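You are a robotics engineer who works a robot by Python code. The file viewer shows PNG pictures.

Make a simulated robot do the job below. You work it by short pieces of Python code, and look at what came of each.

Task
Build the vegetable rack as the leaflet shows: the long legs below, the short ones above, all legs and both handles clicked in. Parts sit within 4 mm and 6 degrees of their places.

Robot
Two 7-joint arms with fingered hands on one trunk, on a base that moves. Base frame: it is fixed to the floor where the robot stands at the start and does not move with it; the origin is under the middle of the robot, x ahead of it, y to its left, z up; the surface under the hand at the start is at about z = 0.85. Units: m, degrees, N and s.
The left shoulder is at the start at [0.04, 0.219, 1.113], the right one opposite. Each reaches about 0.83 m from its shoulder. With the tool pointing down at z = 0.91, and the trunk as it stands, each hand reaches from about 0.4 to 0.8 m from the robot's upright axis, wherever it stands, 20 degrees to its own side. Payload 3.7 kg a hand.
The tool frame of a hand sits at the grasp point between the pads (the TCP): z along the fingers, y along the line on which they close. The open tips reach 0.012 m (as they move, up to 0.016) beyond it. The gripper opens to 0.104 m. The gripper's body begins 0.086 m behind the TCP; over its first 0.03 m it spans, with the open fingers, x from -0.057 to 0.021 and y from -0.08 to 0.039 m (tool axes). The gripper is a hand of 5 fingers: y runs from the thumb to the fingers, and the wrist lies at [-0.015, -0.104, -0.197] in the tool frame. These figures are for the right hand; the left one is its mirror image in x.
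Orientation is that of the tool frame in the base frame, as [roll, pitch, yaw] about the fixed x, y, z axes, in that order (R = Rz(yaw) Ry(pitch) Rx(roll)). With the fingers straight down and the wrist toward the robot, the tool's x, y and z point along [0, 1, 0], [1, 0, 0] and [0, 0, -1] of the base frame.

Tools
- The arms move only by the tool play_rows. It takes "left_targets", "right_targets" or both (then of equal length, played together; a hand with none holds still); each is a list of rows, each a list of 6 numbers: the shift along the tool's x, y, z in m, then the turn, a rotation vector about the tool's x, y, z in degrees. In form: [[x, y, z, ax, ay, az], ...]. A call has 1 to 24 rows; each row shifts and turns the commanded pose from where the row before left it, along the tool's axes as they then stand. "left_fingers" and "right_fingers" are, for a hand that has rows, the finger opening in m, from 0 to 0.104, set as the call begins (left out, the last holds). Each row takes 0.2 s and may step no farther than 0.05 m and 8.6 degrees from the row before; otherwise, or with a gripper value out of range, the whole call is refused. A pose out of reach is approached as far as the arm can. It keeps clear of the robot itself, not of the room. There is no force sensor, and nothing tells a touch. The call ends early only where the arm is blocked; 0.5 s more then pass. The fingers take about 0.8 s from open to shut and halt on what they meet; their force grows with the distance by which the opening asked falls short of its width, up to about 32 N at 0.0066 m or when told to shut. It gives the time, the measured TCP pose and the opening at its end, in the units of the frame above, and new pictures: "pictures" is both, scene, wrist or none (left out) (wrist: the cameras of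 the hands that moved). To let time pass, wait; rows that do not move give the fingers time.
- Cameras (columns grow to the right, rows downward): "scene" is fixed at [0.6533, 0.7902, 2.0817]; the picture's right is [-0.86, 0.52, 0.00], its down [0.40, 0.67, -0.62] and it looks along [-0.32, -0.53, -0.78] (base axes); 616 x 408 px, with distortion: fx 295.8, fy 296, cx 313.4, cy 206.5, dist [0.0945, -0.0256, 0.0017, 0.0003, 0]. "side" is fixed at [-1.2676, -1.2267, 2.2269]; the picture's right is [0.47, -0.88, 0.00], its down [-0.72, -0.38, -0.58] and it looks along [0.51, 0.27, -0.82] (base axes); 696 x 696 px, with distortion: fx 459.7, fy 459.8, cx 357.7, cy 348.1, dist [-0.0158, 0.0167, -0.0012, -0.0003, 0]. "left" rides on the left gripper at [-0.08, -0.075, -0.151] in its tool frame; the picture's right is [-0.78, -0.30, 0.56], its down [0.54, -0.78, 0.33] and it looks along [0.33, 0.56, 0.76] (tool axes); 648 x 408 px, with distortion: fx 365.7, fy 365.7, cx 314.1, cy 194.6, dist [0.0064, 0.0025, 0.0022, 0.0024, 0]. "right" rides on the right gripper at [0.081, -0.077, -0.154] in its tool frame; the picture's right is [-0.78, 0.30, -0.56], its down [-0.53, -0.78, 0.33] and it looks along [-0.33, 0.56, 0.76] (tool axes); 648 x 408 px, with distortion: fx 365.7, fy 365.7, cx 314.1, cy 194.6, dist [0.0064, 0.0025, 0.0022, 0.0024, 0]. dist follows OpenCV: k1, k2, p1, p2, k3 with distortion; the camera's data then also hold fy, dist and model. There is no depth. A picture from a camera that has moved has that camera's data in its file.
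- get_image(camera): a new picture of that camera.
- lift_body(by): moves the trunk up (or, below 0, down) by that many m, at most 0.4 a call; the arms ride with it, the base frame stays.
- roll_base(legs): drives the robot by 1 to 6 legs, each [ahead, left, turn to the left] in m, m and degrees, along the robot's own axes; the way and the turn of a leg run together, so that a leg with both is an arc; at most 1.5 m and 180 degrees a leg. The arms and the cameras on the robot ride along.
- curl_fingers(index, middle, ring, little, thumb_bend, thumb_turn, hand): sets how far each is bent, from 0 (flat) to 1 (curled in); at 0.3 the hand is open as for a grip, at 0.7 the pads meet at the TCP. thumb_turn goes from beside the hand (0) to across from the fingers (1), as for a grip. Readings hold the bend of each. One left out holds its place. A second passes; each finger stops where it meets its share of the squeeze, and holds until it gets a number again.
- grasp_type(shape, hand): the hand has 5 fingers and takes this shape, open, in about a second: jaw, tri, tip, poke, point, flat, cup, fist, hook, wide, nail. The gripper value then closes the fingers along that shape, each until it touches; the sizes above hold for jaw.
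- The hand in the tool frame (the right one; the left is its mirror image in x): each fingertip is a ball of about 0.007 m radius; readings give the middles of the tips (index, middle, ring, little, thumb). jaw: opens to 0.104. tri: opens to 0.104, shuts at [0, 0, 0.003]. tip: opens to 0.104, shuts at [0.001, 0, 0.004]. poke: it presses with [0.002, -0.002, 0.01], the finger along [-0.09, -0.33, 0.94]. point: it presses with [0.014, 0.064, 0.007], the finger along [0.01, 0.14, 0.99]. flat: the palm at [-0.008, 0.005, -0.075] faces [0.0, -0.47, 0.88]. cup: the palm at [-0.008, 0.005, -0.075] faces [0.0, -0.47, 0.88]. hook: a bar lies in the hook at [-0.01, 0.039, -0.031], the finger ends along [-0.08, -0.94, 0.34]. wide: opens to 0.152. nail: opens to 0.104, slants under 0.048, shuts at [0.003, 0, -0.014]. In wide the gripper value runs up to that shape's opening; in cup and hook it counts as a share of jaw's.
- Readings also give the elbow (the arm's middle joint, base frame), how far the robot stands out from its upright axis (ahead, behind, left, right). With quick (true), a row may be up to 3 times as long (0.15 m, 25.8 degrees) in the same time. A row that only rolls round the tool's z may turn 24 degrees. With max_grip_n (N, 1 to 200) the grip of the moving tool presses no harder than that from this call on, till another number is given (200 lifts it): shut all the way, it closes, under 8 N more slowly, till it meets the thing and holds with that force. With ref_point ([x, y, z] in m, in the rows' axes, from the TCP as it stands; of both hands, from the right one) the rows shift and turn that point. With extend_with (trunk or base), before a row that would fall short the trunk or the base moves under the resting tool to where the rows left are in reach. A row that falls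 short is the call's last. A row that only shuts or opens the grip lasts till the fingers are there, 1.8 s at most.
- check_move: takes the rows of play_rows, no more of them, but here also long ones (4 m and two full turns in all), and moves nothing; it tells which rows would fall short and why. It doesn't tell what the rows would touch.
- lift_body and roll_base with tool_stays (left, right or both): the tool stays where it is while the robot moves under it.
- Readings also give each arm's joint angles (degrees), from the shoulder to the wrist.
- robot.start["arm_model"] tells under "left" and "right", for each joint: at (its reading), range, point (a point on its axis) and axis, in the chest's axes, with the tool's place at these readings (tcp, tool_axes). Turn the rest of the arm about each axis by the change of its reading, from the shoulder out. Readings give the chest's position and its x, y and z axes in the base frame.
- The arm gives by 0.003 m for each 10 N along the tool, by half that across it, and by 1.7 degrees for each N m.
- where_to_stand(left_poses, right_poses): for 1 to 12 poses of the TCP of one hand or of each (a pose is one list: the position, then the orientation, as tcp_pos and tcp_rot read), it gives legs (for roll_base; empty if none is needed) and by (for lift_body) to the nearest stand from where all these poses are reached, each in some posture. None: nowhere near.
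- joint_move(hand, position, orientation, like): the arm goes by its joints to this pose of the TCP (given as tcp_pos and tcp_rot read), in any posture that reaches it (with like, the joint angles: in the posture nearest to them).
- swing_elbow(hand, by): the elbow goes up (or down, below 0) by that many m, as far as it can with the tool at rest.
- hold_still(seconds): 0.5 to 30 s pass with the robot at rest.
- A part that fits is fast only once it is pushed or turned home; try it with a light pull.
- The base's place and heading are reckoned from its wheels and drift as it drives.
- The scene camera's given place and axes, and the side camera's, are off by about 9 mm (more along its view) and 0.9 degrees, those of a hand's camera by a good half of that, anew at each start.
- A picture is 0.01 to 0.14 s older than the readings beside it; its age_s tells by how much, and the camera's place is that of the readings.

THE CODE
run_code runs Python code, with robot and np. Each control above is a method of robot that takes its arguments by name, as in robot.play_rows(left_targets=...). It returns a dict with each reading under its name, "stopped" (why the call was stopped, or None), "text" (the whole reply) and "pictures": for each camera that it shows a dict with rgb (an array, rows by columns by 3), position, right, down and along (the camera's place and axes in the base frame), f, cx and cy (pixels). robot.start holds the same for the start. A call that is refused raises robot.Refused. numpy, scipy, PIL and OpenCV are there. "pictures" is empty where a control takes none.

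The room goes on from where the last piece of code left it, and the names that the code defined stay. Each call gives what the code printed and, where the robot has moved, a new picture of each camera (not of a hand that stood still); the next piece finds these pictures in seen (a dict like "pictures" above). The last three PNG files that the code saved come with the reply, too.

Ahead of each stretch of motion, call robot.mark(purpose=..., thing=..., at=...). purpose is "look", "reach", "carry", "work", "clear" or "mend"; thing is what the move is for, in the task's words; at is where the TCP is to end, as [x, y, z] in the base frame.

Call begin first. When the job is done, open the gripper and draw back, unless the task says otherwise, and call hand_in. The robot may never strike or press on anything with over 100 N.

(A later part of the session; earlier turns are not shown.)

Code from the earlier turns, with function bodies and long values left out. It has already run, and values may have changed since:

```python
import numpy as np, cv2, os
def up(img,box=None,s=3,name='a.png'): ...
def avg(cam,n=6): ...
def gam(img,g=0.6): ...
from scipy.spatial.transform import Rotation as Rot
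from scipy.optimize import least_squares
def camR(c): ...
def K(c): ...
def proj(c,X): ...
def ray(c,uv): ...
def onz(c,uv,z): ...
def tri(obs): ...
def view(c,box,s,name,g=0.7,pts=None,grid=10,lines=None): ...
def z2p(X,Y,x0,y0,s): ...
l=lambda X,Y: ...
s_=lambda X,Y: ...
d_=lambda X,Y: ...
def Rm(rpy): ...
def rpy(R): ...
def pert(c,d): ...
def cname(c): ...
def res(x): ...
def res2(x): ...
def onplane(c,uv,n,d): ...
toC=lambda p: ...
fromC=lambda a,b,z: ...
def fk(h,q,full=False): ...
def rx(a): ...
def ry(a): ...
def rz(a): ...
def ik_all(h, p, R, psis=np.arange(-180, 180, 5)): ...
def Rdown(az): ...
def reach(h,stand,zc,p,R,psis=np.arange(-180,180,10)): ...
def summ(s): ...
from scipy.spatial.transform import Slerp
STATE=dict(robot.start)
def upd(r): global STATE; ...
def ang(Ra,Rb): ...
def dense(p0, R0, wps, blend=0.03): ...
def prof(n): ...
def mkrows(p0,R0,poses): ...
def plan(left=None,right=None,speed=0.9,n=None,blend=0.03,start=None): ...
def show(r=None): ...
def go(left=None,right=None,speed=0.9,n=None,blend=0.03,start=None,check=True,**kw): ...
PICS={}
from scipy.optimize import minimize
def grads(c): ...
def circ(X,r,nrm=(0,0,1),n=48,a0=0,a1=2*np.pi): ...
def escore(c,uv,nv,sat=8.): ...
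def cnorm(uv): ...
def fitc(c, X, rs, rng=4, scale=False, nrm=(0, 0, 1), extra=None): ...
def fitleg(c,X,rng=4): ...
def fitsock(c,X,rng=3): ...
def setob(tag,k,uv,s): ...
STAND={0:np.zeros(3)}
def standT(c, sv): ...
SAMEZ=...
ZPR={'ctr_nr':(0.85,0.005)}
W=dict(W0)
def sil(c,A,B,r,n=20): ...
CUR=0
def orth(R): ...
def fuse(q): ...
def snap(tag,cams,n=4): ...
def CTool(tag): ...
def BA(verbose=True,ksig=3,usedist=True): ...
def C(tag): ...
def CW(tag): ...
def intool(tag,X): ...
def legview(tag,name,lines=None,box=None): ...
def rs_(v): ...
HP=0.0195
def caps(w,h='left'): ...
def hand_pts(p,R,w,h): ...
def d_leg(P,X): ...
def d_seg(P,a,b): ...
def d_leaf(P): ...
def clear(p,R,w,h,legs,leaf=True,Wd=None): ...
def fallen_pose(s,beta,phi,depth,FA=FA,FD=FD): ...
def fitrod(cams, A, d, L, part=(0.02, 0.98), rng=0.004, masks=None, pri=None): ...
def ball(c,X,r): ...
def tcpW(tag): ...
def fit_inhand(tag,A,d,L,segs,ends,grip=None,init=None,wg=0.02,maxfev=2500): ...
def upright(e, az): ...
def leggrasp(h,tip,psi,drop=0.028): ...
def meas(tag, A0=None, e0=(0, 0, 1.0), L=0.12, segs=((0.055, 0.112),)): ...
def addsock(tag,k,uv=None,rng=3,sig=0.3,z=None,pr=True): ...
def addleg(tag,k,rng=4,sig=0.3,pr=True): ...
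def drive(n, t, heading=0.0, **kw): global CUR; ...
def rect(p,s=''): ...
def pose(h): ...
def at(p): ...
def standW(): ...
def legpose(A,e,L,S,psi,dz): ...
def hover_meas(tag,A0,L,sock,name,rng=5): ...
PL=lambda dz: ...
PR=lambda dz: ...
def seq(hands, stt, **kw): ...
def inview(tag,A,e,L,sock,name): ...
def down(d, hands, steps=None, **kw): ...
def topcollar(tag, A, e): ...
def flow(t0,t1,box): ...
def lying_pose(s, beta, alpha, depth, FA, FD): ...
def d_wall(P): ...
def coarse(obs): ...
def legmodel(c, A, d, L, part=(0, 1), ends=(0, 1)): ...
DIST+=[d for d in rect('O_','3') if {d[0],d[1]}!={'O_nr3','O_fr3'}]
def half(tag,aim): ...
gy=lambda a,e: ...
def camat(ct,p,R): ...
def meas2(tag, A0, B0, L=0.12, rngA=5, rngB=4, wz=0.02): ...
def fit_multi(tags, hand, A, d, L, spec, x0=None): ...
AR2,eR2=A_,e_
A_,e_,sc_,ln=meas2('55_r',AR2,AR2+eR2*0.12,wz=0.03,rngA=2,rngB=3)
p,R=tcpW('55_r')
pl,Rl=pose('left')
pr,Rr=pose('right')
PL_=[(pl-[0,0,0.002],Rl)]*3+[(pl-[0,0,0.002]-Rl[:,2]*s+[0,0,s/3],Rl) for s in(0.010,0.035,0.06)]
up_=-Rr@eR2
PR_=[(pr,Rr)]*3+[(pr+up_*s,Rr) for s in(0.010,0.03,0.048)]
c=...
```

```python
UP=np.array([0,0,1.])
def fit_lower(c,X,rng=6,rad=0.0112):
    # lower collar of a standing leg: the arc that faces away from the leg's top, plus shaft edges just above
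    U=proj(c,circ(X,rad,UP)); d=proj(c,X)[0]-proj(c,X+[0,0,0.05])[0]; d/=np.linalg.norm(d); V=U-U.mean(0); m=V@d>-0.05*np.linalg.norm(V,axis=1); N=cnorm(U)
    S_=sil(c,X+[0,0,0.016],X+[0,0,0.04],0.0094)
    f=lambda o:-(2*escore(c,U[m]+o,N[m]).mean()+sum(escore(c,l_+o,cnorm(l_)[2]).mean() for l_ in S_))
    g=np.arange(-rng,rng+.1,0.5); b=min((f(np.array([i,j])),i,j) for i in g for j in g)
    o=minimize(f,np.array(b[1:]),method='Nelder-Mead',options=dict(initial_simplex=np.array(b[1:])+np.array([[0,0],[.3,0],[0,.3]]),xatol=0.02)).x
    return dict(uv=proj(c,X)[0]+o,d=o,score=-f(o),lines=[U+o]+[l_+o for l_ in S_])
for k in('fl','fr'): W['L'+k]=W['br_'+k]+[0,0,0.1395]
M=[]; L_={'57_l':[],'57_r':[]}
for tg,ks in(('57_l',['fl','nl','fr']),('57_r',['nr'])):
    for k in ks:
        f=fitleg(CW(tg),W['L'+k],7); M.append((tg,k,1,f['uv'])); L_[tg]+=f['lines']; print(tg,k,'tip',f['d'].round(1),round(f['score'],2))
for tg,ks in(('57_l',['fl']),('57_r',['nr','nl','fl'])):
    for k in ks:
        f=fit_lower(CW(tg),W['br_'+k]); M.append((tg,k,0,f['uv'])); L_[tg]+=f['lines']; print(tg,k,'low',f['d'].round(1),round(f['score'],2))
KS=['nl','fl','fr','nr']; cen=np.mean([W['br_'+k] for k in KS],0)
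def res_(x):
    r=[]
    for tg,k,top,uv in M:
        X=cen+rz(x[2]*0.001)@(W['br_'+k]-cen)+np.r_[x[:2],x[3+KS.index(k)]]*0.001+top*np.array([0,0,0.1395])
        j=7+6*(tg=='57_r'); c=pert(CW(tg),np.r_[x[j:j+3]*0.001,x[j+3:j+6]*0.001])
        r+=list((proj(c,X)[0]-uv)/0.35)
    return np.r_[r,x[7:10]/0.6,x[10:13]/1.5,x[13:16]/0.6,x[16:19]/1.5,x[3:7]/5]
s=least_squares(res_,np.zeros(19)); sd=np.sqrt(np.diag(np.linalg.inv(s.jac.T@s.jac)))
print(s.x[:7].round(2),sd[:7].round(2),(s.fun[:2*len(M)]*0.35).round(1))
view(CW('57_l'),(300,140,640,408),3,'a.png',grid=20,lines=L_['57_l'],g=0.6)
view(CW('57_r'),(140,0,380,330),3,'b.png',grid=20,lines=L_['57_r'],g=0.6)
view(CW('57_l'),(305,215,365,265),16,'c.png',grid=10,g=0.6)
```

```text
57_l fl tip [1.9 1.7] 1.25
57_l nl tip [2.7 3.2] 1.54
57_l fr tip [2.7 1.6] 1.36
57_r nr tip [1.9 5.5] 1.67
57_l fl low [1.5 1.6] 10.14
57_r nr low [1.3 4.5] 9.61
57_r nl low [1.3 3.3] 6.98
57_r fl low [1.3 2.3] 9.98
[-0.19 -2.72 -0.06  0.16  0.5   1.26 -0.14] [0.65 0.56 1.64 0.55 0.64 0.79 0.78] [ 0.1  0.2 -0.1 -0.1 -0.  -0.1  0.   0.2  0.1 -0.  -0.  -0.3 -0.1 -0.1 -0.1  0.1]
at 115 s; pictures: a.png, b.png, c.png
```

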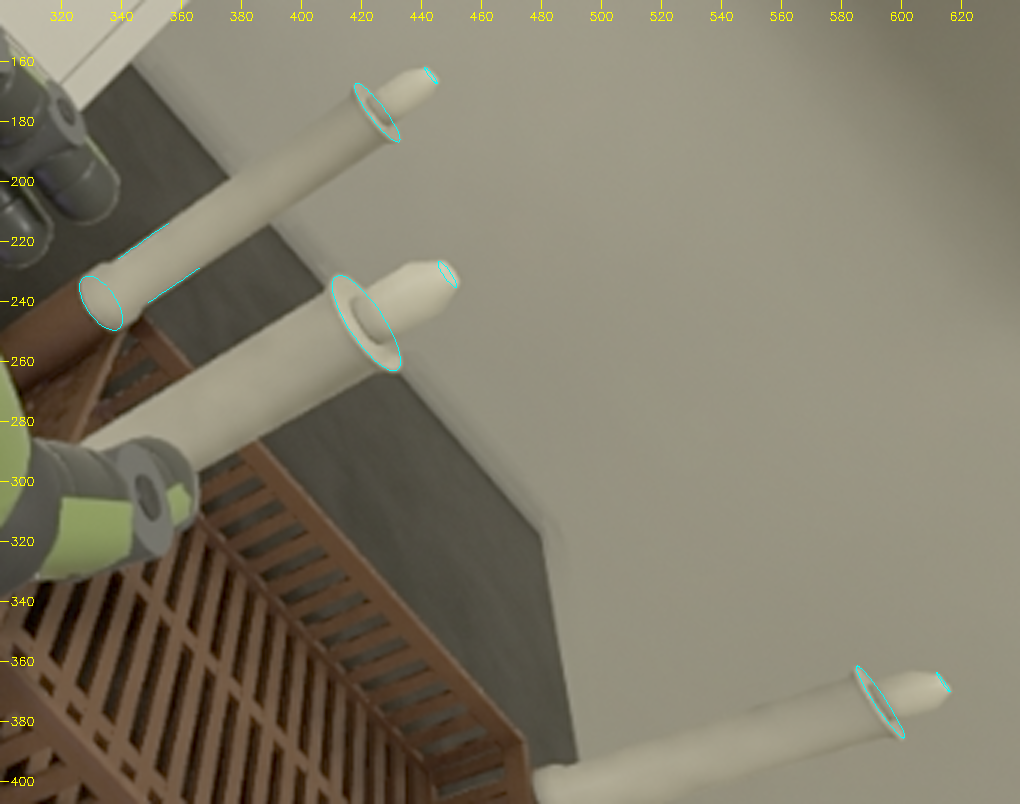

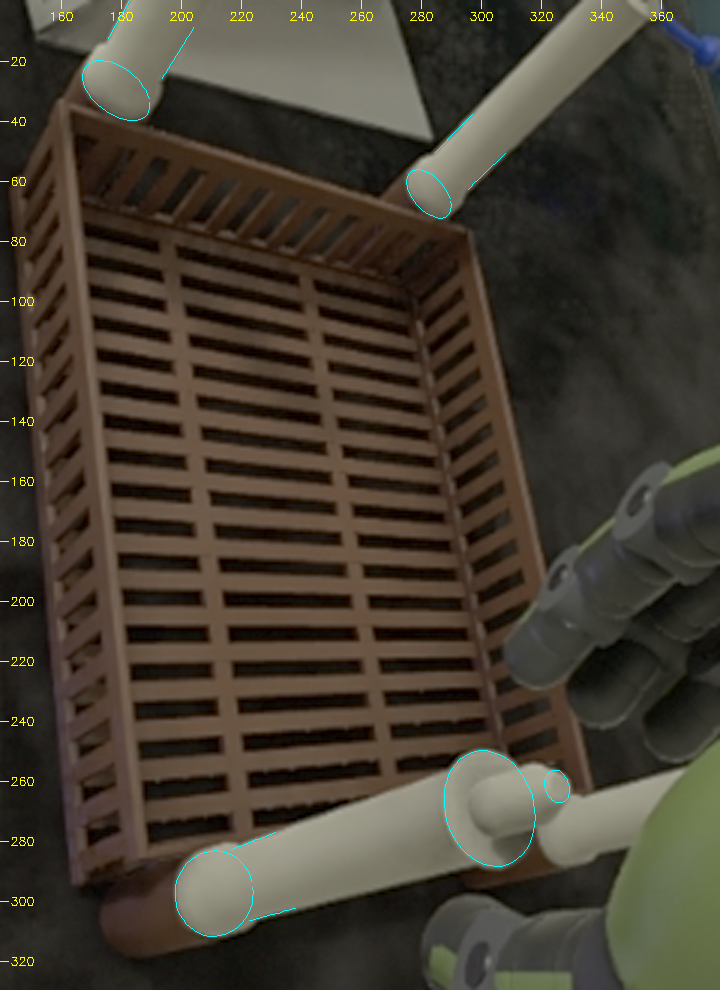

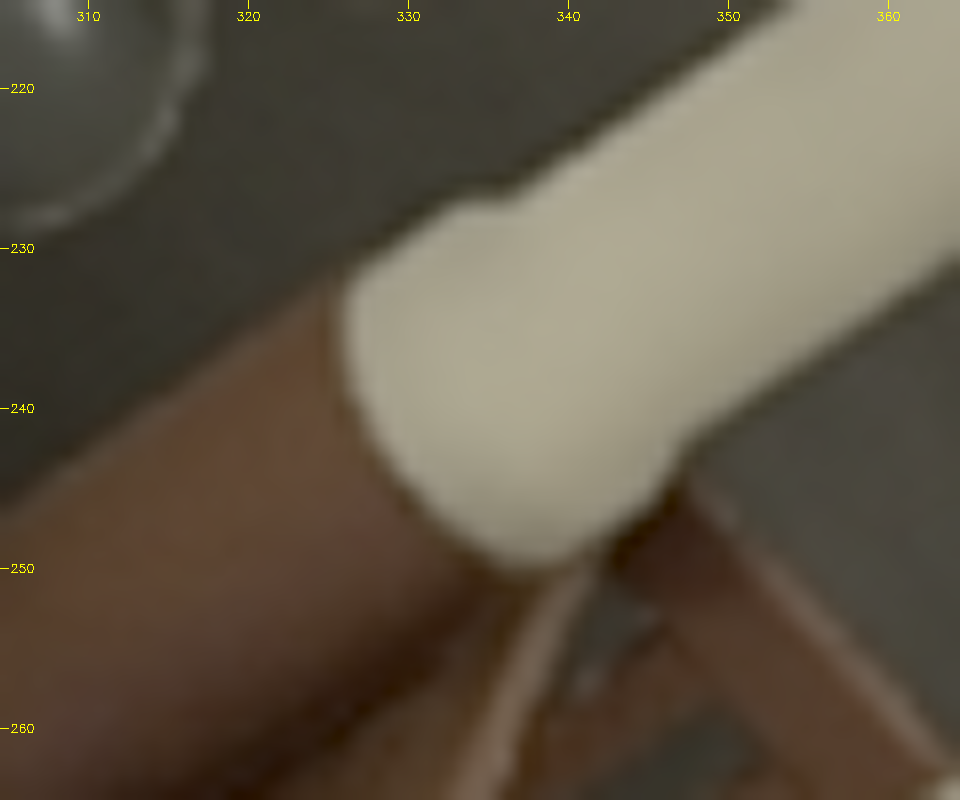

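```python
x=s.x
for k in KS: W['T'+k]=cen+rz(x[2]*0.001)@(W['br_'+k]-cen)+np.r_[x[:2],0.4]*0.001+[0,0,0.1395]
print(SAMEZ,ZPR)
for tg,k,top,uv in M:
    if top: setob(tg,'T'+k,uv,0.3)
def wallR(h,gam,yaw=0.):
    # pinch on a short wall, thumb outside; fingers tipped forward by gam
    R=Rdown((90 if h=='right' else -90)-6.4+yaw); ax=rz(np.radians(yaw))@fromC(0,1,0)
    return Rot.from_rotvec(-ax*np.radians(gam)).as_matrix()@R
print(toC(wallR('right',20)[:,2]),toC(wallR('left',20)[:,2]),{k:toC(W[k]).round(4) for k in W if k[:2] in('G_','hA','hB')})
pgR=fromC(0.780,0.237,0.890)
for bn in(0.08,0.10,0.12):
    for zc in(1.226,1.17,1.11):
        st=np.r_[fromC(bn,0.355,0)[:2],-6.4]
        print(bn,zc,[(g,(lambda s_:max(a[3] for a in s_).round() if s_ else None)(reach('right',st,zc,pgR,wallR('right',g)))) for g in(10,15,20,25,30,35,40,45)])
for g in(10,15,20,25,30,35,40,45): print(g,clear(pgR,wallR('right',g),0.03,'right',['A4','B3','A2']))
print({k:v for k,v in STATE.items() if 'stand' in k or 'out' in k or 'trunk' in k})
```

```text
[['A1', 'A3', 'B2', 'B4'], ['A2', 'A4', 'B1', 'B3'], ['O_nr', 'O_fr', 'G_nr', 'G_fr', 'O_nr2', 'O_fr2', 'O_nr3', 'O_fr3', 'O_nl3', 'G_fl', 'O_fl3'], ['hA_n', 'hA_f', 'hB_n', 'hB_f'], ['br_nl', 'br_nr', 'br_fr', 'br_fl'], ['leafTL', 'leafTR'], ['leafBL', 'leafBR']] {'ctr_nr': (0.85, 0.005)}
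[ 0.342   0.     -0.9397] [ 0.342   0.     -0.9397] {'G_nr': array([0.7154, 0.2241, 0.9065]), 'G_fr': array([0.8454, 0.2243, 0.9066]), 'hA_n': array([0.7049, 0.1207, 0.8825]), 'hA_f': array([0.8349, 0.1196, 0.8824]), 'hB_n': array([0.7051, 0.1907, 0.8825]), 'hB_f': array([0.8351, 0.1901, 0.8826]), 'G_fl': array([0.8446, 0.486 , 0.9066])}
0.08 1.226 [(10, None), (15, None), (20, None), (25, np.float64(12.0)), (30, np.float64(31.0)), (35, np.float64(40.0)), (40, np.float64(46.0)), (45, np.float64(49.0))]
0.08 1.17 [(10, None), (15, None), (20, None), (25, np.float64(29.0)), (30, np.float64(40.0)), (35, np.float64(47.0)), (40, np.float64(50.0)), (45, np.float64(52.0))]
0.08 1.11 [(10, None), (15, None), (20, np.float64(17.0)), (25, np.float64(34.0)), (30, np.float64(44.0)), (35, np.float64(49.0)), (40, np.float64(52.0)), (45, np.float64(54.0))]
0.1 1.226 [(10, None), (15, None), (20, np.float64(21.0)), (25, np.float64(35.0)), (30, np.float64(44.0)), (35, np.float64(48.0)), (40, np.float64(51.0)), (45, np.float64(53.0))]
0.1 1.17 [(10, None), (15, np.float64(11.0)), (20, np.float64(32.0)), (25, np.float64(43.0)), (30, np.float64(49.0)), (35, np.float64(51.0)), (40, np.float64(54.0)), (45, np.float64(56.0))]
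0.1 1.11 [(10, None), (15, np.float64(22.0)), (20, np.float64(37.0)), (25, np.float64(47.0)), (30, np.float64(50.0)), (35, np.float64(53.0)), (40, np.float64(56.0)), (45, np.float64(57.0))]
0.12 1.226 [(10, None), (15, np.float64(26.0)), (20, np.float64(39.0)), (25, np.float64(47.0)), (30, np.float64(50.0)), (35, np.float64(53.0)), (40, np.float64(55.0)), (45, np.float64(56.0))]
0.12 1.17 [(10, np.float64(19.0)), (15, np.float64(35.0)), (20, np.float64(45.0)), (25, np.float64(50.0)), (30, np.float64(53.0)), (35, np.float64(55.0)), (40, np.float64(57.0)), (45, np.float64(58.0))]
0.12 1.11 [(10, np.float64(26.0)), (15, np.float64(39.0)), (20, np.float64(48.0)), (25, np.float64(51.0)), (30, np.float64(54.0)), (35, np.float64(57.0)), (40, np.float64(58.0)), (45, np.float64(60.0))]
10 {'A4': '45cam', 'B3': '77cam', 'A2': '119cam', 'leaf': '119cam'}
15 {'A4': '33cam', 'B3': '63cam', 'A2': '104cam', 'leaf': '116cam'}
20 {'A4': '21cam', 'B3': '50cam', 'A2': '90cam', 'leaf': '114cam'}
25 {'A4': '12cam', 'B3': '38cam', 'A2': '76cam', 'leaf': '106wrist'}
30 {'A4': '7cam', 'B3': '26cam', 'A2': '63cam', 'leaf': '96wrist'}
35 {'A4': '5cam', 'B3': '16cam', 'A2': '51cam', 'leaf': '89wrist'}
40 {'A4': '5cam', 'B3': '9cam', 'A2': '43cam', 'leaf': '84wrist'}
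45 {'A4': '10cam', 'B3': '7cam', 'A2': '39cam', 'leaf': '80wrist'}
{'trunk travel left (down, up)': [-0.464, 0.008], 'stands out': [0.548, 0.295, 0.517, 0.434], "left joints allow a turn about the tool's z of": [360.0, -140.0], 'left hand out of reach, approached as far as the arm can': 'row 1', "right joints allow a turn about the tool's z of": [350.0, -10.0]}
at 115 s; pictures: none, as the robot has not moved
```

```python
show()
stG=np.r_[fromC(0.115,0.355,0)[:2],-6.4]
def lst(s_,step=2): 
    for a in s_:
        if a[0]%(10*step)==0: print('   ',a[0],np.round(a[1]).astype(int),'m%.0f'%a[3],'elbow',a[2].round(2))
print('grip'); lst(reach('right',stG,1.226,pgR,wallR('right',20)))
print('carry'); lst(reach('right',stG,1.226,fromC(0.59,0.237,1.17),wallR('right',20)))
print('place'); lst(reach('right',np.r_[fromC(0.04,-0.572,0)[:2],-6.4],1.226,fromC(0.571,-0.69,1.055),wallR('right',20)))
print('place orange'); lst(reach('right',np.r_[fromC(0.04,-0.572,0)[:2],-6.4],1.226,fromC(0.571,-0.69,1.22),wallR('right',20)))
```

```text
t=114.7 stopped: None base [-0.0518, -0.6816, -7.1] chest [-0.0532, -0.6785, 1.2265]
  left [0.4175, -0.4322, 0.9935] [-169.9, 81.7, 139.1] w 0.0404 q [-31.1, 43.8, 9.1, 124.8, -12.1, -13.5, 140.6] el [-0.0601, -0.2351, 1.0219]
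  right [0.4226, -0.7408, 1.036] [177.0, 5.1, 138.7] w 0.0412 q [83.4, 32.0, -81.4, 107.3, -112.2, 60.2, -159.1] el [0.2111, -1.0877, 1.1962]
grip
    -140 [  90  -11  141   37  -88  -63 -134] m6 elbow [ 0.35 -0.17 -0.02]
    -140 [ 90 -11 141  37  92  63  46] m6 elbow [ 0.35 -0.17 -0.02]
    -120 [  85  -15  121   37  -69  -69 -133] m8 elbow [ 0.35 -0.15 -0.04]
    -120 [ 85 -15 121  37 111  69  47] m8 elbow [ 0.35 -0.15 -0.04]
    -100 [  79  -17  101   37  -52  -75 -129] m6 elbow [ 0.34 -0.14 -0.06]
    -100 [ 79 -17 101  37 128  75  51] m6 elbow [ 0.34 -0.14 -0.06]
    -80 [  73  -17   80   37  -34  -79 -124] m6 elbow [ 0.33 -0.14 -0.09]
    -80 [ 73 -17  80  37 146  79  56] m6 elbow [ 0.33 -0.14 -0.09]
    -60 [  67  -15   59   37  -16  -82 -118] m8 elbow [ 0.33 -0.15 -0.11]
    -40 [  62  -11   39   37    2  -83 -112] m12 elbow [ 0.32 -0.17 -0.13]
    -20 [  59   -6   19   37   20  -81 -105] m17 elbow [ 0.32 -0.19 -0.15]
    -20 [  59   -6   19   37 -160   81   75] m4 elbow [ 0.32 -0.19 -0.15]
    0 [ 58   0   0  37  38 -78 -99] m23 elbow [ 0.32 -0.22 -0.15]
    0 [  58    0    0   37 -142   78   81] m22 elbow [ 0.32 -0.22 -0.15]
    20 [ 59   6 -19  37  56 -73 -95] m29 elbow [ 0.32 -0.25 -0.15]
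    20 [  59    6  -19   37 -124   73   85] m29 elbow [ 0.32 -0.25 -0.15]
    40 [ 62  12 -38  37  74 -68 -92] m35 elbow [ 0.32 -0.27 -0.13]
    40 [  62   12  -38   37 -106   68   88] m35 elbow [ 0.32 -0.27 -0.13]
    60 [ 67  16 -59  37  92 -61 -91] m35 elbow [ 0.33 -0.29 -0.11]
    60 [ 67  16 -59  37 -88  61  89] m35 elbow [ 0.33 -0.29 -0.11]
    80 [ 72  18 -79  37 112 -55 -92] m35 elbow [ 0.33 -0.3  -0.09]
    80 [ 72  18 -79  37 -68  55  88] m35 elbow [ 0.33 -0.3  -0.09]
    100 [  79   18 -100   37  134  -49  -97] m30 elbow [ 0.34 -0.3  -0.06]
    100 [  79   18 -100   37  -46   49   83] m35 elbow [ 0.34 -0.3  -0.06]
    120 [  85   16 -121   37  158  -45 -104] m6 elbow [ 0.35 -0.29 -0.04]
    120 [  85   16 -121   37  -22   45   76] m26 elbow [ 0.35 -0.29 -0.04]
    140 [  90   12 -141   37    3   44   66] m6 elbow [ 0.35 -0.27 -0.02]
carry
    40 [  67   30  -28  104   82 -100  -37] m15 elbow [ 0.3  -0.37 -0.09]
    40 [ 67  30 -28 104 -98 100 143] m15 elbow [ 0.3  -0.37 -0.09]
    60 [ 79  42 -48 104  94 -84 -36] m31 elbow [ 0.28 -0.42 -0.03]
    60 [ 79  42 -48 104 -86  84 144] m28 elbow [ 0.28 -0.42 -0.03]
    80 [ 98  49 -75 104 106 -68 -39] m40 elbow [ 0.26 -0.45  0.04]
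    80 [ 98  49 -75 104 -74  68 141] m31 elbow [ 0.26 -0.45  0.04]
    100 [ 121   49 -106  104  121  -53  -47] m40 elbow [ 0.23 -0.45  0.11]
    100 [ 121   49 -106  104  -59   53  133] m39 elbow [ 0.23 -0.45  0.11]
    100 [-59 131  74 104 121 -53 -47] m7 elbow [ 0.23 -0.45  0.11]
    100 [-59 131  74 104 -59  53 133] m7 elbow [ 0.23 -0.45  0.11]
    120 [ 140   42 -132  104  143  -41  -62] m15 elbow [ 0.21 -0.42  0.18]
    120 [ 140   42 -132  104  -37   41  118] m15 elbow [ 0.21 -0.42  0.18]
    120 [-40 138  48 104 143 -41 -62] m9 elbow [ 0.21 -0.42  0.18]
    120 [-40 138  48 104 -37  41 118] m9 elbow [ 0.21 -0.42  0.18]
place
    20 [  49   14  -14   96   58 -104  -59] m11 elbow [ 0.28 -0.29 -0.19]
    20 [  49   14  -14   96 -122  104  121] m11 elbow [ 0.28 -0.29 -0.19]
    40 [ 54  28 -30  96  72 -90 -52] m25 elbow [ 0.28 -0.36 -0.15]
    40 [  54   28  -30   96 -108   90  128] m25 elbow [ 0.28 -0.36 -0.15]
    60 [ 65  39 -50  96  85 -75 -49] m40 elbow [ 0.28 -0.4  -0.1 ]
    60 [ 65  39 -50  96 -95  75 131] m40 elbow [ 0.28 -0.4  -0.1 ]
    80 [ 82  45 -76  96  98 -60 -49] m48 elbow [ 0.28 -0.43 -0.03]
    80 [ 82  45 -76  96 -82  60 131] m41 elbow [ 0.28 -0.43 -0.03]
    100 [ 103   45 -104   96  114  -45  -55] m43 elbow [ 0.27 -0.43  0.05]
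    100 [ 103   45 -104   96  -66   45  125] m43 elbow [ 0.27 -0.43  0.05]
    120 [ 120   39 -130   96  138  -32  -69] m17 elbow [ 0.27 -0.4   0.12]
    120 [ 120   39 -130   96  -42   32  111] m17 elbow [ 0.27 -0.4   0.12]
    120 [-60 141  50  96 138 -32 -69] m6 elbow [ 0.27 -0.4   0.12]
    120 [-60 141  50  96 -42  32 111] m6 elbow [ 0.27 -0.4   0.12]
place orange
    20 [  74   13  -15   85   67 -114  -48] m1 elbow [ 0.34 -0.29 -0.07]
    20 [  74   13  -15   85 -113  114  132] m1 elbow [ 0.34 -0.29 -0.07]
    40 [  79   25  -32   85   82 -101  -44] m14 elbow [ 0.33 -0.34 -0.04]
    40 [ 79  25 -32  85 -98 101 136] m14 elbow [ 0.33 -0.34 -0.04]
    60 [ 89  35 -53  85  97 -87 -44] m28 elbow [ 0.31 -0.39  0.01]
    60 [ 89  35 -53  85 -83  87 136] m28 elbow [ 0.31 -0.39  0.01]
    80 [104  40 -77  85 112 -73 -48] m42 elbow [ 0.28 -0.41  0.07]
    80 [104  40 -77  85 -68  73 132] m40 elbow [ 0.28 -0.41  0.07]
    100 [ 121   40 -103   85  129  -61  -56] m35 elbow [ 0.26 -0.41  0.13]
    100 [ 121   40 -103   85  -51   61  124] m44 elbow [ 0.26 -0.41  0.13]
    100 [-59 140  77  85 129 -61 -56] m7 elbow [ 0.26 -0.41  0.13]
    100 [-59 140  77  85 -51  61 124] m7 elbow [ 0.26 -0.41  0.13]
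    120 [ 136   35 -128   85  150  -52  -68] m14 elbow [ 0.23 -0.39  0.19]
    120 [ 136   35 -128   85  -30   52  112] m19 elbow [ 0.23 -0.39  0.19]
    120 [-44 145  52  85 150 -52 -68] m2 elbow [ 0.23 -0.39  0.19]
    120 [-44 145  52  85 -30  52 112] m2 elbow [ 0.23 -0.39  0.19]
at 115 s; pictures: none, as the robot has not moved
```

```python
pl,Rl=pose('left'); pr,Rr=pose('right')
cR=(fromC(0.50,-0.811,1.17),wallR('right',20)); cL=(fromC(0.50,-0.575,1.17),wallR('left',20))
sl=Slerp([0,1],Rot.from_matrix([Rl,cL[1]])); print(ang(Rl,cL[1]))
WL=[(fromC(0.44,-0.40,1.09),sl(0.2).as_matrix()),(fromC(0.46,-0.47,1.15),sl(0.6).as_matrix()),cL]
midR=(fromC(0.49,-0.76,1.16),Rr)
WR=[(pr+[0,0,0.05],Rr),midR]
rows,path=plan(left=WL,right=WR,speed=0.95)
print(robot.check_move(**rows)['text'][:200])
for (p,R),(q,Q) in zip(path['left'],path['right']):
    N1,P1,R1=hand_pts(p,R,0.04,'left'); N2,P2,R2=hand_pts(q,Q,0.04,'right')
    D=np.linalg.norm(P1[:,None]-P2[None],axis=2)-R1[:,None]-R2[None]
    print(toC(p).round(3),clear(p,R,0.04,'left',['Tnl','Tfl']),'hands %.3f'%D.min(),clear(q,Q,0.04,'right',['Tnr'],leaf=False),summ(reach('left',standW(),1.226,p,R)))
s0=[a for a in reach('right',standW(),1.226,*midR) if a[0]==80 and a[1][4]<0 and a[1][0]>0][0][1]
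s1=[a for a in reach('right',standW(),1.226,*cR) if a[0]==70 and a[1][4]>0 and a[1][0]>0][0][1]; print(s0.round(),s1.round())
stw=standW(); Rb=rz(np.radians(stw[2]))
for u in np.linspace(0,1,9):
    p,R=fk('right',s0+(s1-s0)*u); p=np.array([stw[0],stw[1],1.226])+Rb@p; R=Rb@R
    N1,P1,R1=hand_pts(*cL,0.04,'left'); N2,P2,R2=hand_pts(p,R,0.04,'right')
    D=np.linalg.norm(P1[:,None]-P2[None],axis=2)-R1[:,None]-R2[None]
    print(toC(p).round(3),'hands %.3f'%D.min(),clear(p,R,0.04,'right',['Tnr','Tfr']),'max n %.2f z %.2f'%(max(toC(a)[0] for a in P2),P2[:,2].max()))
```

```text
153.19006667843271
every row is in reach
left fingertips at the last pose, as now bent (base frame): [[0.425, -0.64, 1.162], [0.442, -0.642, 1.169], [0.44, -0.606, 1.23], [0.45, -0.606, 1.239], [0.439, -0.583, 1.165]]
r
[ 0.463 -0.397  1.002] {'Tnl': '47i', 'Tfl': '145i', 'leaf': '67r'} hands 0.248 {'Tnr': '15t'} psi10 m19 q[-13   0  34 125  63 -49  36]
[ 0.458 -0.398  1.021] {'Tnl': '45i', 'Tfl': '148i', 'leaf': '80l'} hands 0.248 {'Tnr': '17t'} psi0 m17 q[ -5  -5  42 127  65 -62  27]
[ 0.451 -0.398  1.047] {'Tnl': '52m', 'Tfl': '155m', 'leaf': '96l'} hands 0.248 {'Tnr': '19t'} psi0 m16 q[ -2  -2  45 128  68 -69  24]
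[ 0.445 -0.399  1.071] {'Tnl': '62m', 'Tfl': '164m', 'leaf': '112l'} hands 0.250 {'Tnr': '22t'} psi-10 m15 q[  8  -4  52 129  68 -84  18]
[ 0.441 -0.403  1.091] {'Tnl': '71r', 'Tfl': '170r', 'leaf': '125l'} hands 0.251 {'Tnr': '26t'} psi-20 m15 q[ 19  -5  57 129  66 -98  12]
[ 0.443 -0.411  1.1  ] {'Tnl': '69r', 'Tfl': '167r', 'leaf': '128l'} hands 0.242 {'Tnr': '31i'} psi-10 m16 q[ 14   2  50 128  71 -92  12]
[ 0.446 -0.421  1.108] {'Tnl': '69r', 'Tfl': '164r', 'leaf': '130l'} hands 0.231 {'Tnr': '36i'} psi-10 m17 q[ 17   5  48 127  72 -96   8]
[ 0.449 -0.43   1.116] {'Tnl': '73r', 'Tfl': '162r', 'leaf': '133l'} hands 0.220 {'Tnr': '41i'} psi0 m19 q[ 14  13  41 125  77 -90   6]
[ 0.451 -0.439  1.123] {'Tnl': '79r', 'Tfl': '161l', 'leaf': '137l'} hands 0.211 {'Tnr': '46i'} psi0 m20 q[ 18  15  38 124  78 -93   3]
[ 0.454 -0.448  1.131] {'Tnl': '87r', 'Tfl': '161l', 'leaf': '143l'} hands 0.202 {'Tnr': '51i'} psi10 m21 q[ 17  24  32 123  83 -87   1]
[ 0.456 -0.457  1.139] {'Tnl': '97t', 'Tfl': '164l', 'leaf': '150l'} hands 0.193 {'Tnr': '57i'} psi10 m23 q[ 22  25  28 121  83 -91  -3]
[ 0.459 -0.466  1.147] {'Tnl': '101t', 'Tfl': '168l', 'leaf': '159l'} hands 0.185 {'Tnr': '62i'} psi20 m24 q[ 23  34  21 120  87 -86  -6]
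[ 0.463 -0.478  1.151] {'Tnl': '104t', 'Tfl': '172l', 'leaf': '167l'} hands 0.176 {'Tnr': '68i'} psi20 m26 q[ 29  34  16 118  87 -89  -9]
[ 0.468 -0.491  1.154] {'Tnl': '106t', 'Tfl': '175l', 'leaf': '178l'} hands 0.163 {'Tnr': '74i'} psi30 m27 q[ 33  42   6 117  90 -84 -13]
[ 0.473 -0.505  1.157] {'Tnl': '110t', 'Tfl': '182l', 'leaf': '190l'} hands 0.152 {'Tnr': '80i'} psi40 m29 q[ 40  48  -5 115  94 -79 -17]
[ 0.479 -0.519  1.159] {'Tnl': '115t', 'Tfl': '190l', 'leaf': '204l'} hands 0.139 {'Tnr': '86i'} psi40 m31 q[ 47  46 -11 113  92 -83 -20]
[ 0.484 -0.533  1.162] {'Tnl': '123t', 'Tfl': '194t', 'leaf': '208t'} hands 0.126 {'Tnr': '92i'} psi50 m33 q[ 57  51 -26 111  96 -78 -24]
[ 0.489 -0.546  1.164] {'Tnl': '131t', 'Tfl': '195t', 'leaf': '213t'} hands 0.113 {'Tnr': '99i'} psi60 m34 q[ 70  53 -42 110  99 -74 -29]
[ 0.494 -0.56   1.167] {'Tnl': '142t', 'Tfl': '198t', 'leaf': '219t'} hands 0.100 {'Tnr': '105i'} psi70 m36 q[ 84  53 -59 108 103 -71 -33]
[ 0.498 -0.57   1.169] {'Tnl': '151t', 'Tfl': '201t', 'leaf': '225t'} hands 0.089 {'Tnr': '111i'} psi70 m38 q[ 86  49 -60 106 101 -74 -36]
[ 0.5   -0.575  1.17 ] {'Tnl': '155t', 'Tfl': '203t', 'leaf': '228t'} hands 0.085 {'Tnr': '113i'} psi70 m39 q[ 87  48 -60 105 100 -76 -37]
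[  95.   40.  -73.  108.  -93.   71. -166.] [ 88.  44. -61. 103. 100. -76. -38.]
[ 0.49  -0.759  1.161] hands 0.084 {'Tnr': '113i', 'Tfr': '161r', 'leaf': '380i'} max n 0.55 z 1.35
[ 0.428 -0.677  1.223] hands 0.036 {'Tnr': '169l', 'Tfr': '226l', 'leaf': '361m'} max n 0.50 z 1.39
[ 0.405 -0.644  1.333] hands 0.058 {'Tnr': '254pl', 'Tfr': '295pl', 'leaf': '382l'} max n 0.48 z 1.45
[ 0.444 -0.664  1.437] hands 0.105 {'Tnr': '304pl', 'Tfr': '339pl', 'leaf': '417l'} max n 0.50 z 1.45
[ 0.528 -0.717  1.48 ] hands 0.152 {'Tnr': '326wrist', 'Tfr': '359wrist', 'leaf': '449l'} max n 0.56 z 1.50
[ 0.611 -0.772  1.44 ] hands 0.174 {'Tnr': '324wrist', 'Tfr': '328pi', 'leaf': '461l'} max n 0.63 z 1.46
[ 0.643 -0.803  1.341] hands 0.170 {'Tnr': '274cam', 'Tfr': '273i', 'leaf': '439i'} max n 0.65 z 1.37
[ 0.602 -0.809  1.235] hands 0.137 {'Tnr': '209i', 'Tfr': '195i', 'leaf': '418i'} max n 0.62 z 1.36
[ 0.5   -0.81   1.171] hands 0.131 {'Tnr': '139i', 'Tfr': '184r', 'leaf': '424l'} max n 0.54 z 1.36
at 115 s; pictures: scene, side
```

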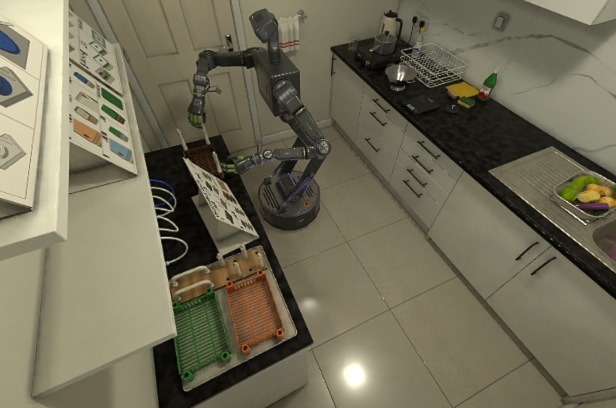

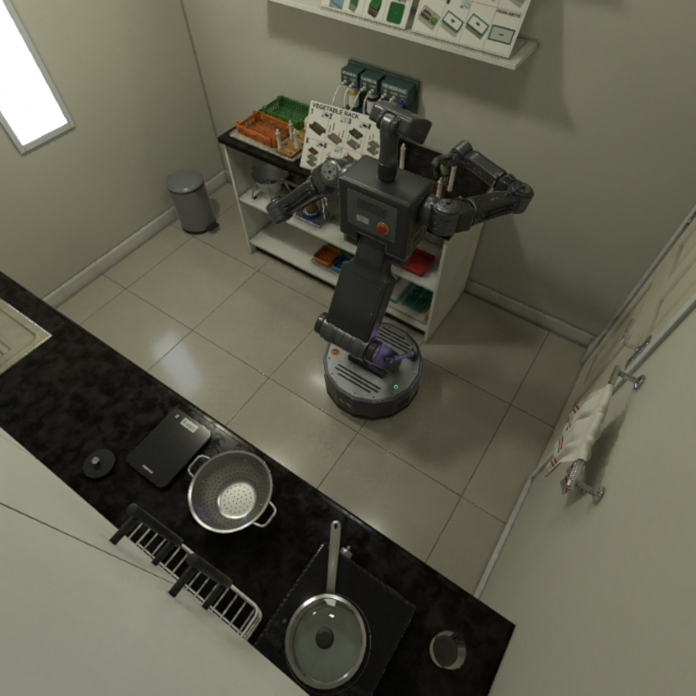

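```python
midR=(fromC(0.48,-0.83,1.16),Rr)
WR=[(pr+[0,0,0.05],Rr),midR]
robot.mark(purpose='reach',thing='green basket',at=at(fromC(0.78,0.473,0.89)))
r=go(left=WL,right=WR,speed=0.97); show()
def rpyW(R): return [float(a) for a in Rot.from_matrix(rz(-STAND[CUR][2])@R).as_euler('xyz',degrees=True)]
try:
    r=upd(robot.joint_move(hand='right',position=at(cR[0]),orientation=rpyW(cR[1]),like=[float(a) for a in s1])); print(r['text'][:300]); show()
except robot.Refused as e: print('refused',e)
```

```text
right hand would fall short: row 21 (row 21: joint 7 at its end (1 is at the shoulder); short by 0.003 m and 3.0 degrees; another posture of the arm reaches the last pose; with extend_with the robot looks for a place from which the rows are in reach)
left fingertips at the last pose, as now bent (base frame): [[0.425, -0.64, 1.162], [0.442, -0.642, 1.169], [0.44, -0.606, 1.23], [0.45, -0.606, 1.239], [0.439, -0.583, 1.165]]
right fingertips at the last pose, as now bent (base frame): [[0.404, -0.84, 1.157], [0.416, -0.849, 1.158], [0.428, -0.86, 1.164], [0.439, -0.869, 1.178], [0.37, -0.886, 1.156]]
Traceback (most recent call last):
  File "code92", line 4, in <module>
    r=go(left=WL,right=WR,speed=0.97); show()
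  File "code9", line 60, in go
    if 'every row is in reach' not in c['text']: print(c['text']); raise RuntimeError('not in reach')
                                                                   ^^^^^^^^^^^^^^^^^^^^^^^^^^^^^^^^^^
RuntimeError: not in reach
at 115 s; pictures: scene, side
```

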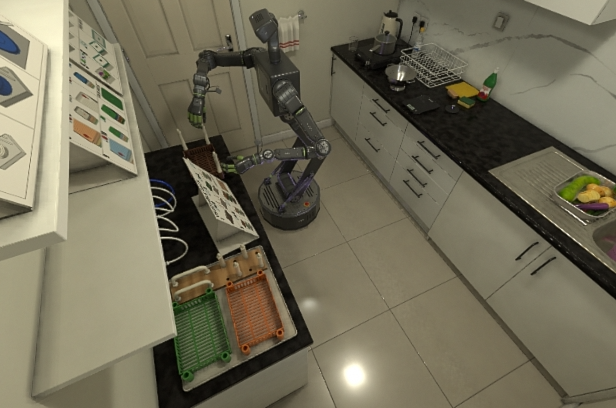

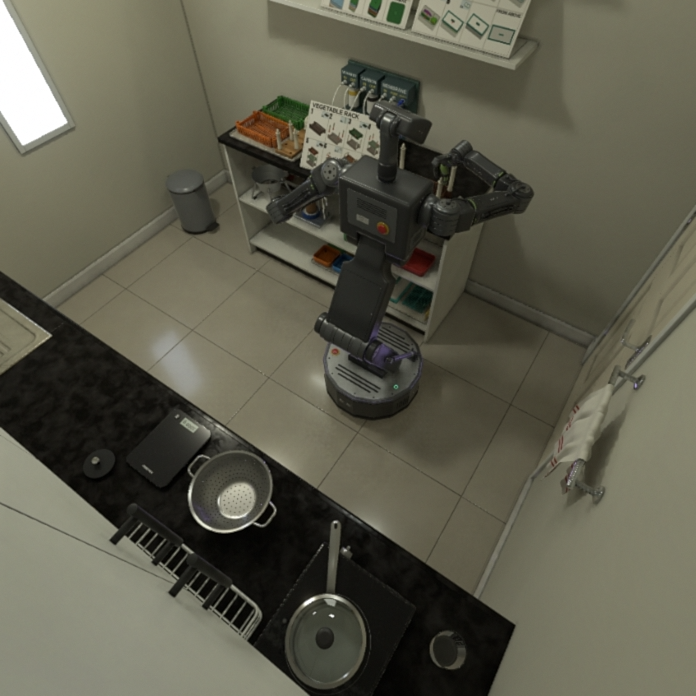

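```python
midR=(fromC(0.485,-0.81,1.16),rz(np.radians(-10))@Rr)
WR=[(pr+[0,0,0.05],Rr),midR]
r=go(left=WL,right=WR,speed=0.97); show()
def rpyW(R): return [float(a) for a in Rot.from_matrix(rz(-STAND[CUR][2])@R).as_euler('xyz',degrees=True)]
try:
    r=upd(robot.joint_move(hand='right',position=at(cR[0]),orientation=rpyW(cR[1]),like=[float(a) for a in s1])); print(r['text'][:300]); show()
except robot.Refused as e: print('refused',e)
```

```text
left rows 21 err mm [ 1.4  0.6 -1. ] deg 0.19
right rows 21 err mm [ 2.7 -0.8 -0.2] deg 0.32
t=120.0 stopped: None base [-0.0518, -0.6816, -7.1] chest [-0.0529, -0.6798, 1.2243]
  left [0.4353, -0.6127, 1.169] [179.9, -19.9, -5.8] w 0.0404 q [-45.9, 133.3, 57.2, 105.2, -47.4, 45.5, 126.8] el [0.2136, -0.2718, 1.3781]
  right [0.3973, -0.8463, 1.1598] [177.3, 5.2, 128.7] w 0.0406 q [95.4, 47.3, -71.5, 113.5, -96.3, 73.4, -159.3] el [0.1556, -1.1493, 1.253]
clock: 125.7
left_tcp_pos: [0.4355, -0.6122, 1.1691]
left_tcp_rot: [179.9, -19.9, -5.8]
left_gripper_width: 0.0404
left_shape: tri
left_bend: [0.54, 0.53, 0.95, 0.96, 0.55, 1.0]
left_fingertips: [[-0.0097, 0.0286, 0.0043], [0.0088, 0.0275, 0.0041], [0.025, -0.0072, -0.0554], [0.0375, -0.0079, -0.060
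t=125.7 stopped: None base [-0.0518, -0.6816, -7.1] chest [-0.0528, -0.6797, 1.224]
  left [0.4355, -0.6122, 1.1691] [179.9, -19.9, -5.8] w 0.0404 q [-46.0, 133.2, 57.4, 105.1, -47.5, 45.7, 126.7] el [0.2135, -0.2718, 1.3752]
  right [0.4104, -0.8472, 1.1704] [179.8, 20.0, 173.7] w 0.0406 q [85.9, 43.5, -58.1, 103.0, 98.7, -77.7, -37.5] el [0.1709, -1.1358, 1.2198]
at 126 s; pictures: scene, right, left, side
```

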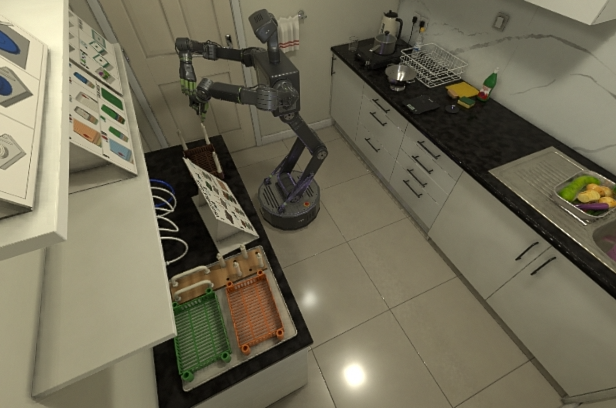

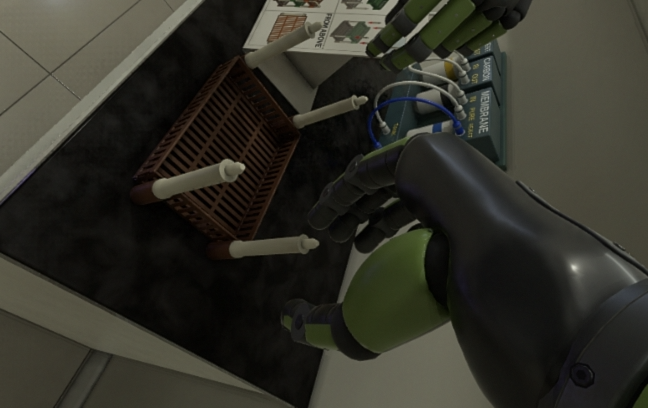

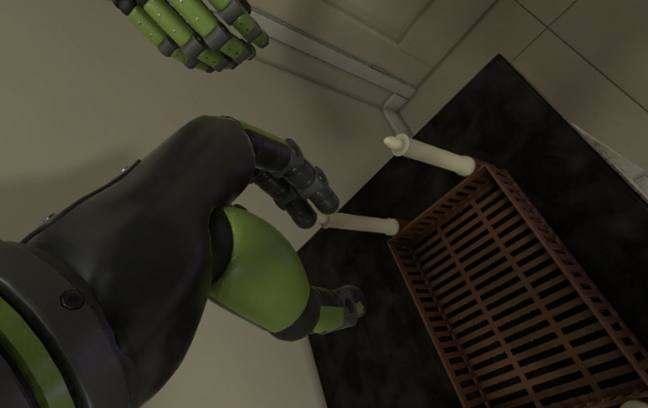

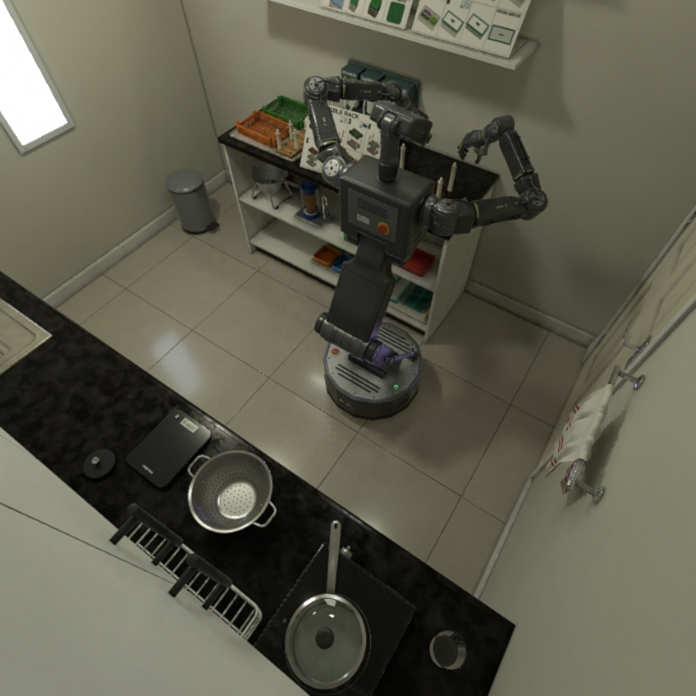

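```python
snap('58',['left','right'],4)
ls=[]
for k in('Tnl','Tfl','Tfr','Tnr'): ls+=addleg('58_r',k,rng=4)
l2=addleg('58_l','Tnr',rng=4)
DIST+=[(a,b,d) for a,b,d in rect('T')]; SAMEZ.append(['Tnl','Tfl','Tfr','Tnr'])
_=BA(ksig=5); print({k:toC(W[k]).round(4) for k in('Tnl','Tfl','Tfr','Tnr')})
view(CW('58_r'),(120,0,400,280),4,'a.png',grid=20,lines=ls,g=0.6)
pl,Rl=pose('left')
rows,path=plan(left=[(pl+fromC(0.19,0,-0.18),Rl),(pl+fromC(0.19,0,-0.28),Rl)])
print(robot.check_move(**rows)['text'][:400])
```

```text
58_r Tnl [2.1 0.2] 1.41
58_r Tfl [2.1 0.1] 2.11
58_r Tfr [ 2.1 -0.1] 1.72
58_r Tnr [ 2.6 -0.5] 2.2
58_l Tnr [-0.3 -0.3] 1.72
left [ -4.9   4.4 -16.3] [-0.2  -0.54 -0.21] +- [0.4 0.3 0.5] [0.06 0.06 0.08]
right [ -1.8  -0.8 -12.9] [0.18 0.25 0.22] +- [0.5 0.5 0.5] [0.08 0.08 0.09]
0_r 3 rms 0.46 worst br_nl [-0.8 -0.8] pose noise [ 0. -0.  0.] [-0.01 -0.    0.01]
49_r 3 rms 0.08 worst br_nl [-0.  -0.1] pose noise [ 0.1 -0.   0.3] [ 0.03 -0.03 -0.01]
49_l 1 rms 0.06 worst Lfr [-0.  -0.1] pose noise [0.2 0.1 0. ] [ 0.01 -0.02  0.05]
50_r 3 rms 0.15 worst br_nl [0.  0.3] pose noise [ 0.3 -0.1 -0. ] [-0.03 -0.07 -0.02]
50_l 3 rms 0.06 worst Lfr [-0.1  0.1] pose noise [-0.3 -0.1 -0.7] [ 0.07  0.08 -0.06]
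51_r 1 rms 0.08 worst br_nl [-0.1 -0.1] pose noise [-0.2  0.3  0.1] [0.05 0.02 0.05]
51_l 2 rms 0.07 worst Lfl [-0.   0.1] pose noise [-0.1 -0.2  0. ] [-0.05  0.   -0.02]
57_l 3 rms 0.10 worst Tnl [ 0.1 -0.1] pose noise [0.2 0.  0.3] [ 0.04 -0.02 -0.01]
57_r 1 rms 0.05 worst Tnr [ 0.  -0.1] pose noise [0.2 0.3 0.2] [ 0.02 -0.03  0.02]
58_r 4 rms 0.10 worst Tnr [-0.2  0.1] pose noise [-0.4 -0.4 -0.5] [-0.11  0.09  0.05]
58_l 1 rms 0.02 worst Tnr [0. 0.] pose noise [-0.   0.1 -0.1] [0.02 0.   0.  ]
{'Tnl': array([ 0.5072, -0.4414,  1.0401]), 'Tfl': array([ 0.6373, -0.4421,  1.0401]), 'Tfr': array([ 0.6352, -0.7042,  1.0404]), 'Tnr': array([ 0.5053, -0.7032,  1.0404])}
left hand would fall short: row 5, 6, 7, 8, 9, 10 (row 5: joint 1, 2 at its end (1 is at the shoulder); short by 0.022 m and 0.0 degrees; another posture of the arm reaches the last pose; with extend_with the robot looks for a place from which the rows are in reach)
left fingertips at the last pose, as now bent (base frame): [[0.614, -0.66, 0.883], [0.631, -0.662, 0.889], [0.629, -0.626, 0.951], [
at 126 s; pictures: scene, side, a.png
```

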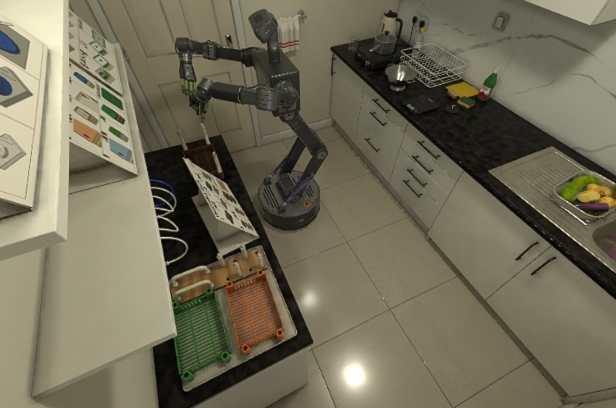

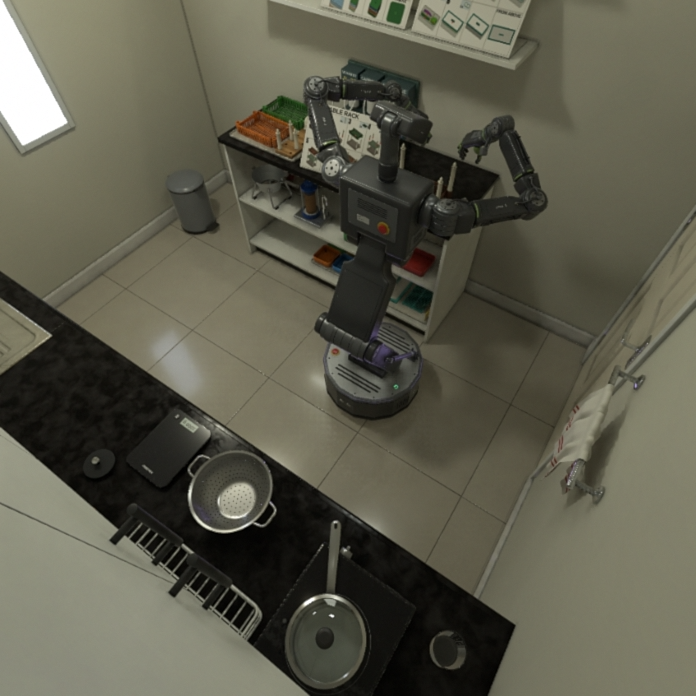

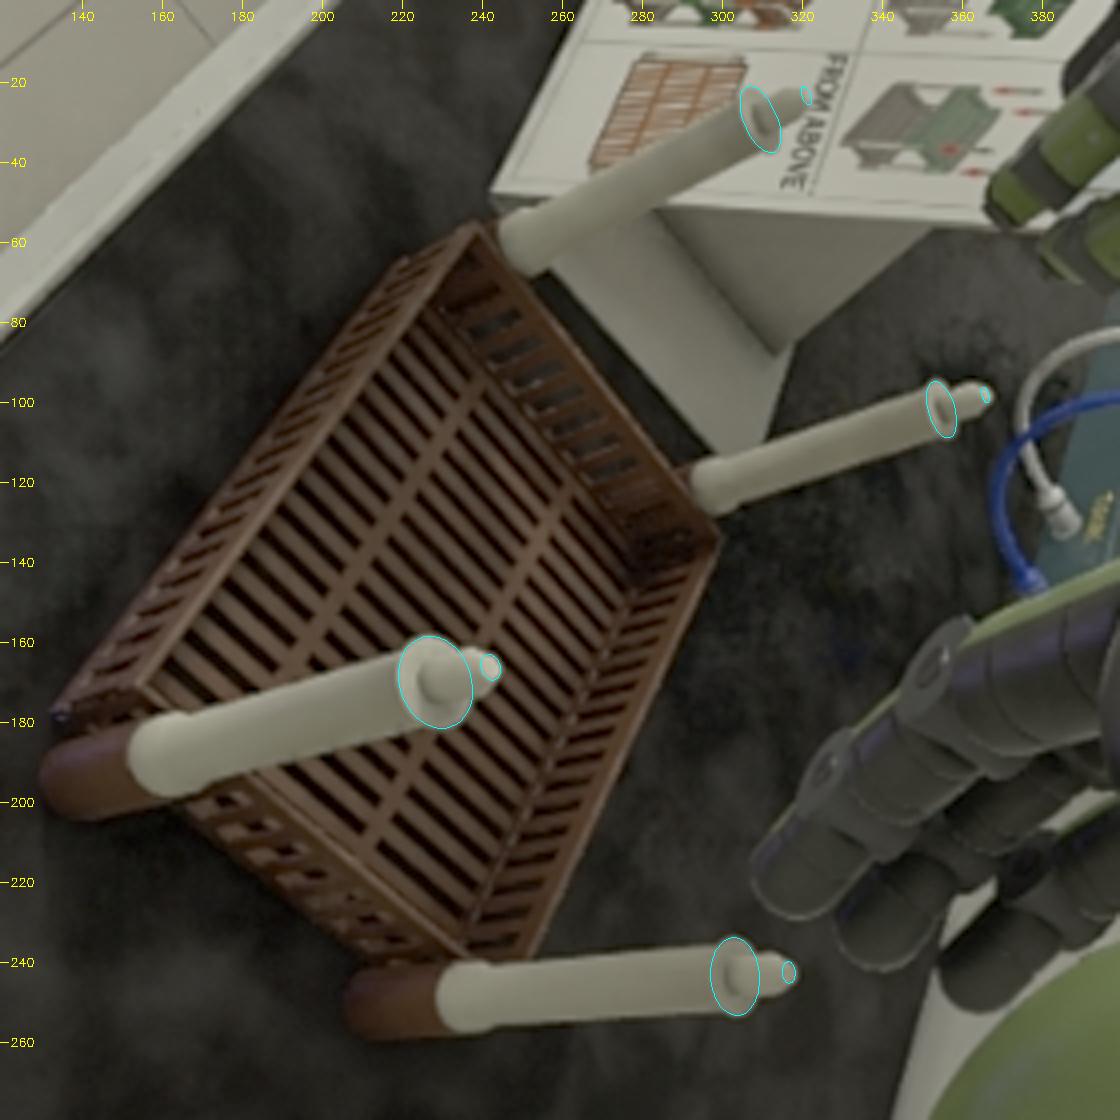

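```python
robot.mark(purpose='reach',thing='green basket',at=at(cL[0]))
try:
    r=upd(robot.joint_move(hand='left',position=at(cL[0]),orientation=rpyW(cL[1]),like=[86.,44.,-58.,103.,99.,-78.,-37.])); show()
except robot.Refused as e: print('refused',e)
```

```text
t=131.6 stopped: None base [-0.0518, -0.6816, -7.1] chest [-0.052, -0.6802, 1.233]
  left [0.4337, -0.612, 1.1701] [179.7, -19.9, -6.0] w 0.0404 q [81.4, 45.9, -53.3, 105.9, 96.4, -79.4, -36.0] el [0.2699, -0.2822, 1.2087]
  right [0.4079, -0.8481, 1.1698] [179.8, 20.0, 173.8] w 0.0406 q [84.9, 43.9, -58.4, 103.8, 98.1, -76.9, -37.6] el [0.173, -1.14, 1.2224]
at 132 s; pictures: scene, side
```

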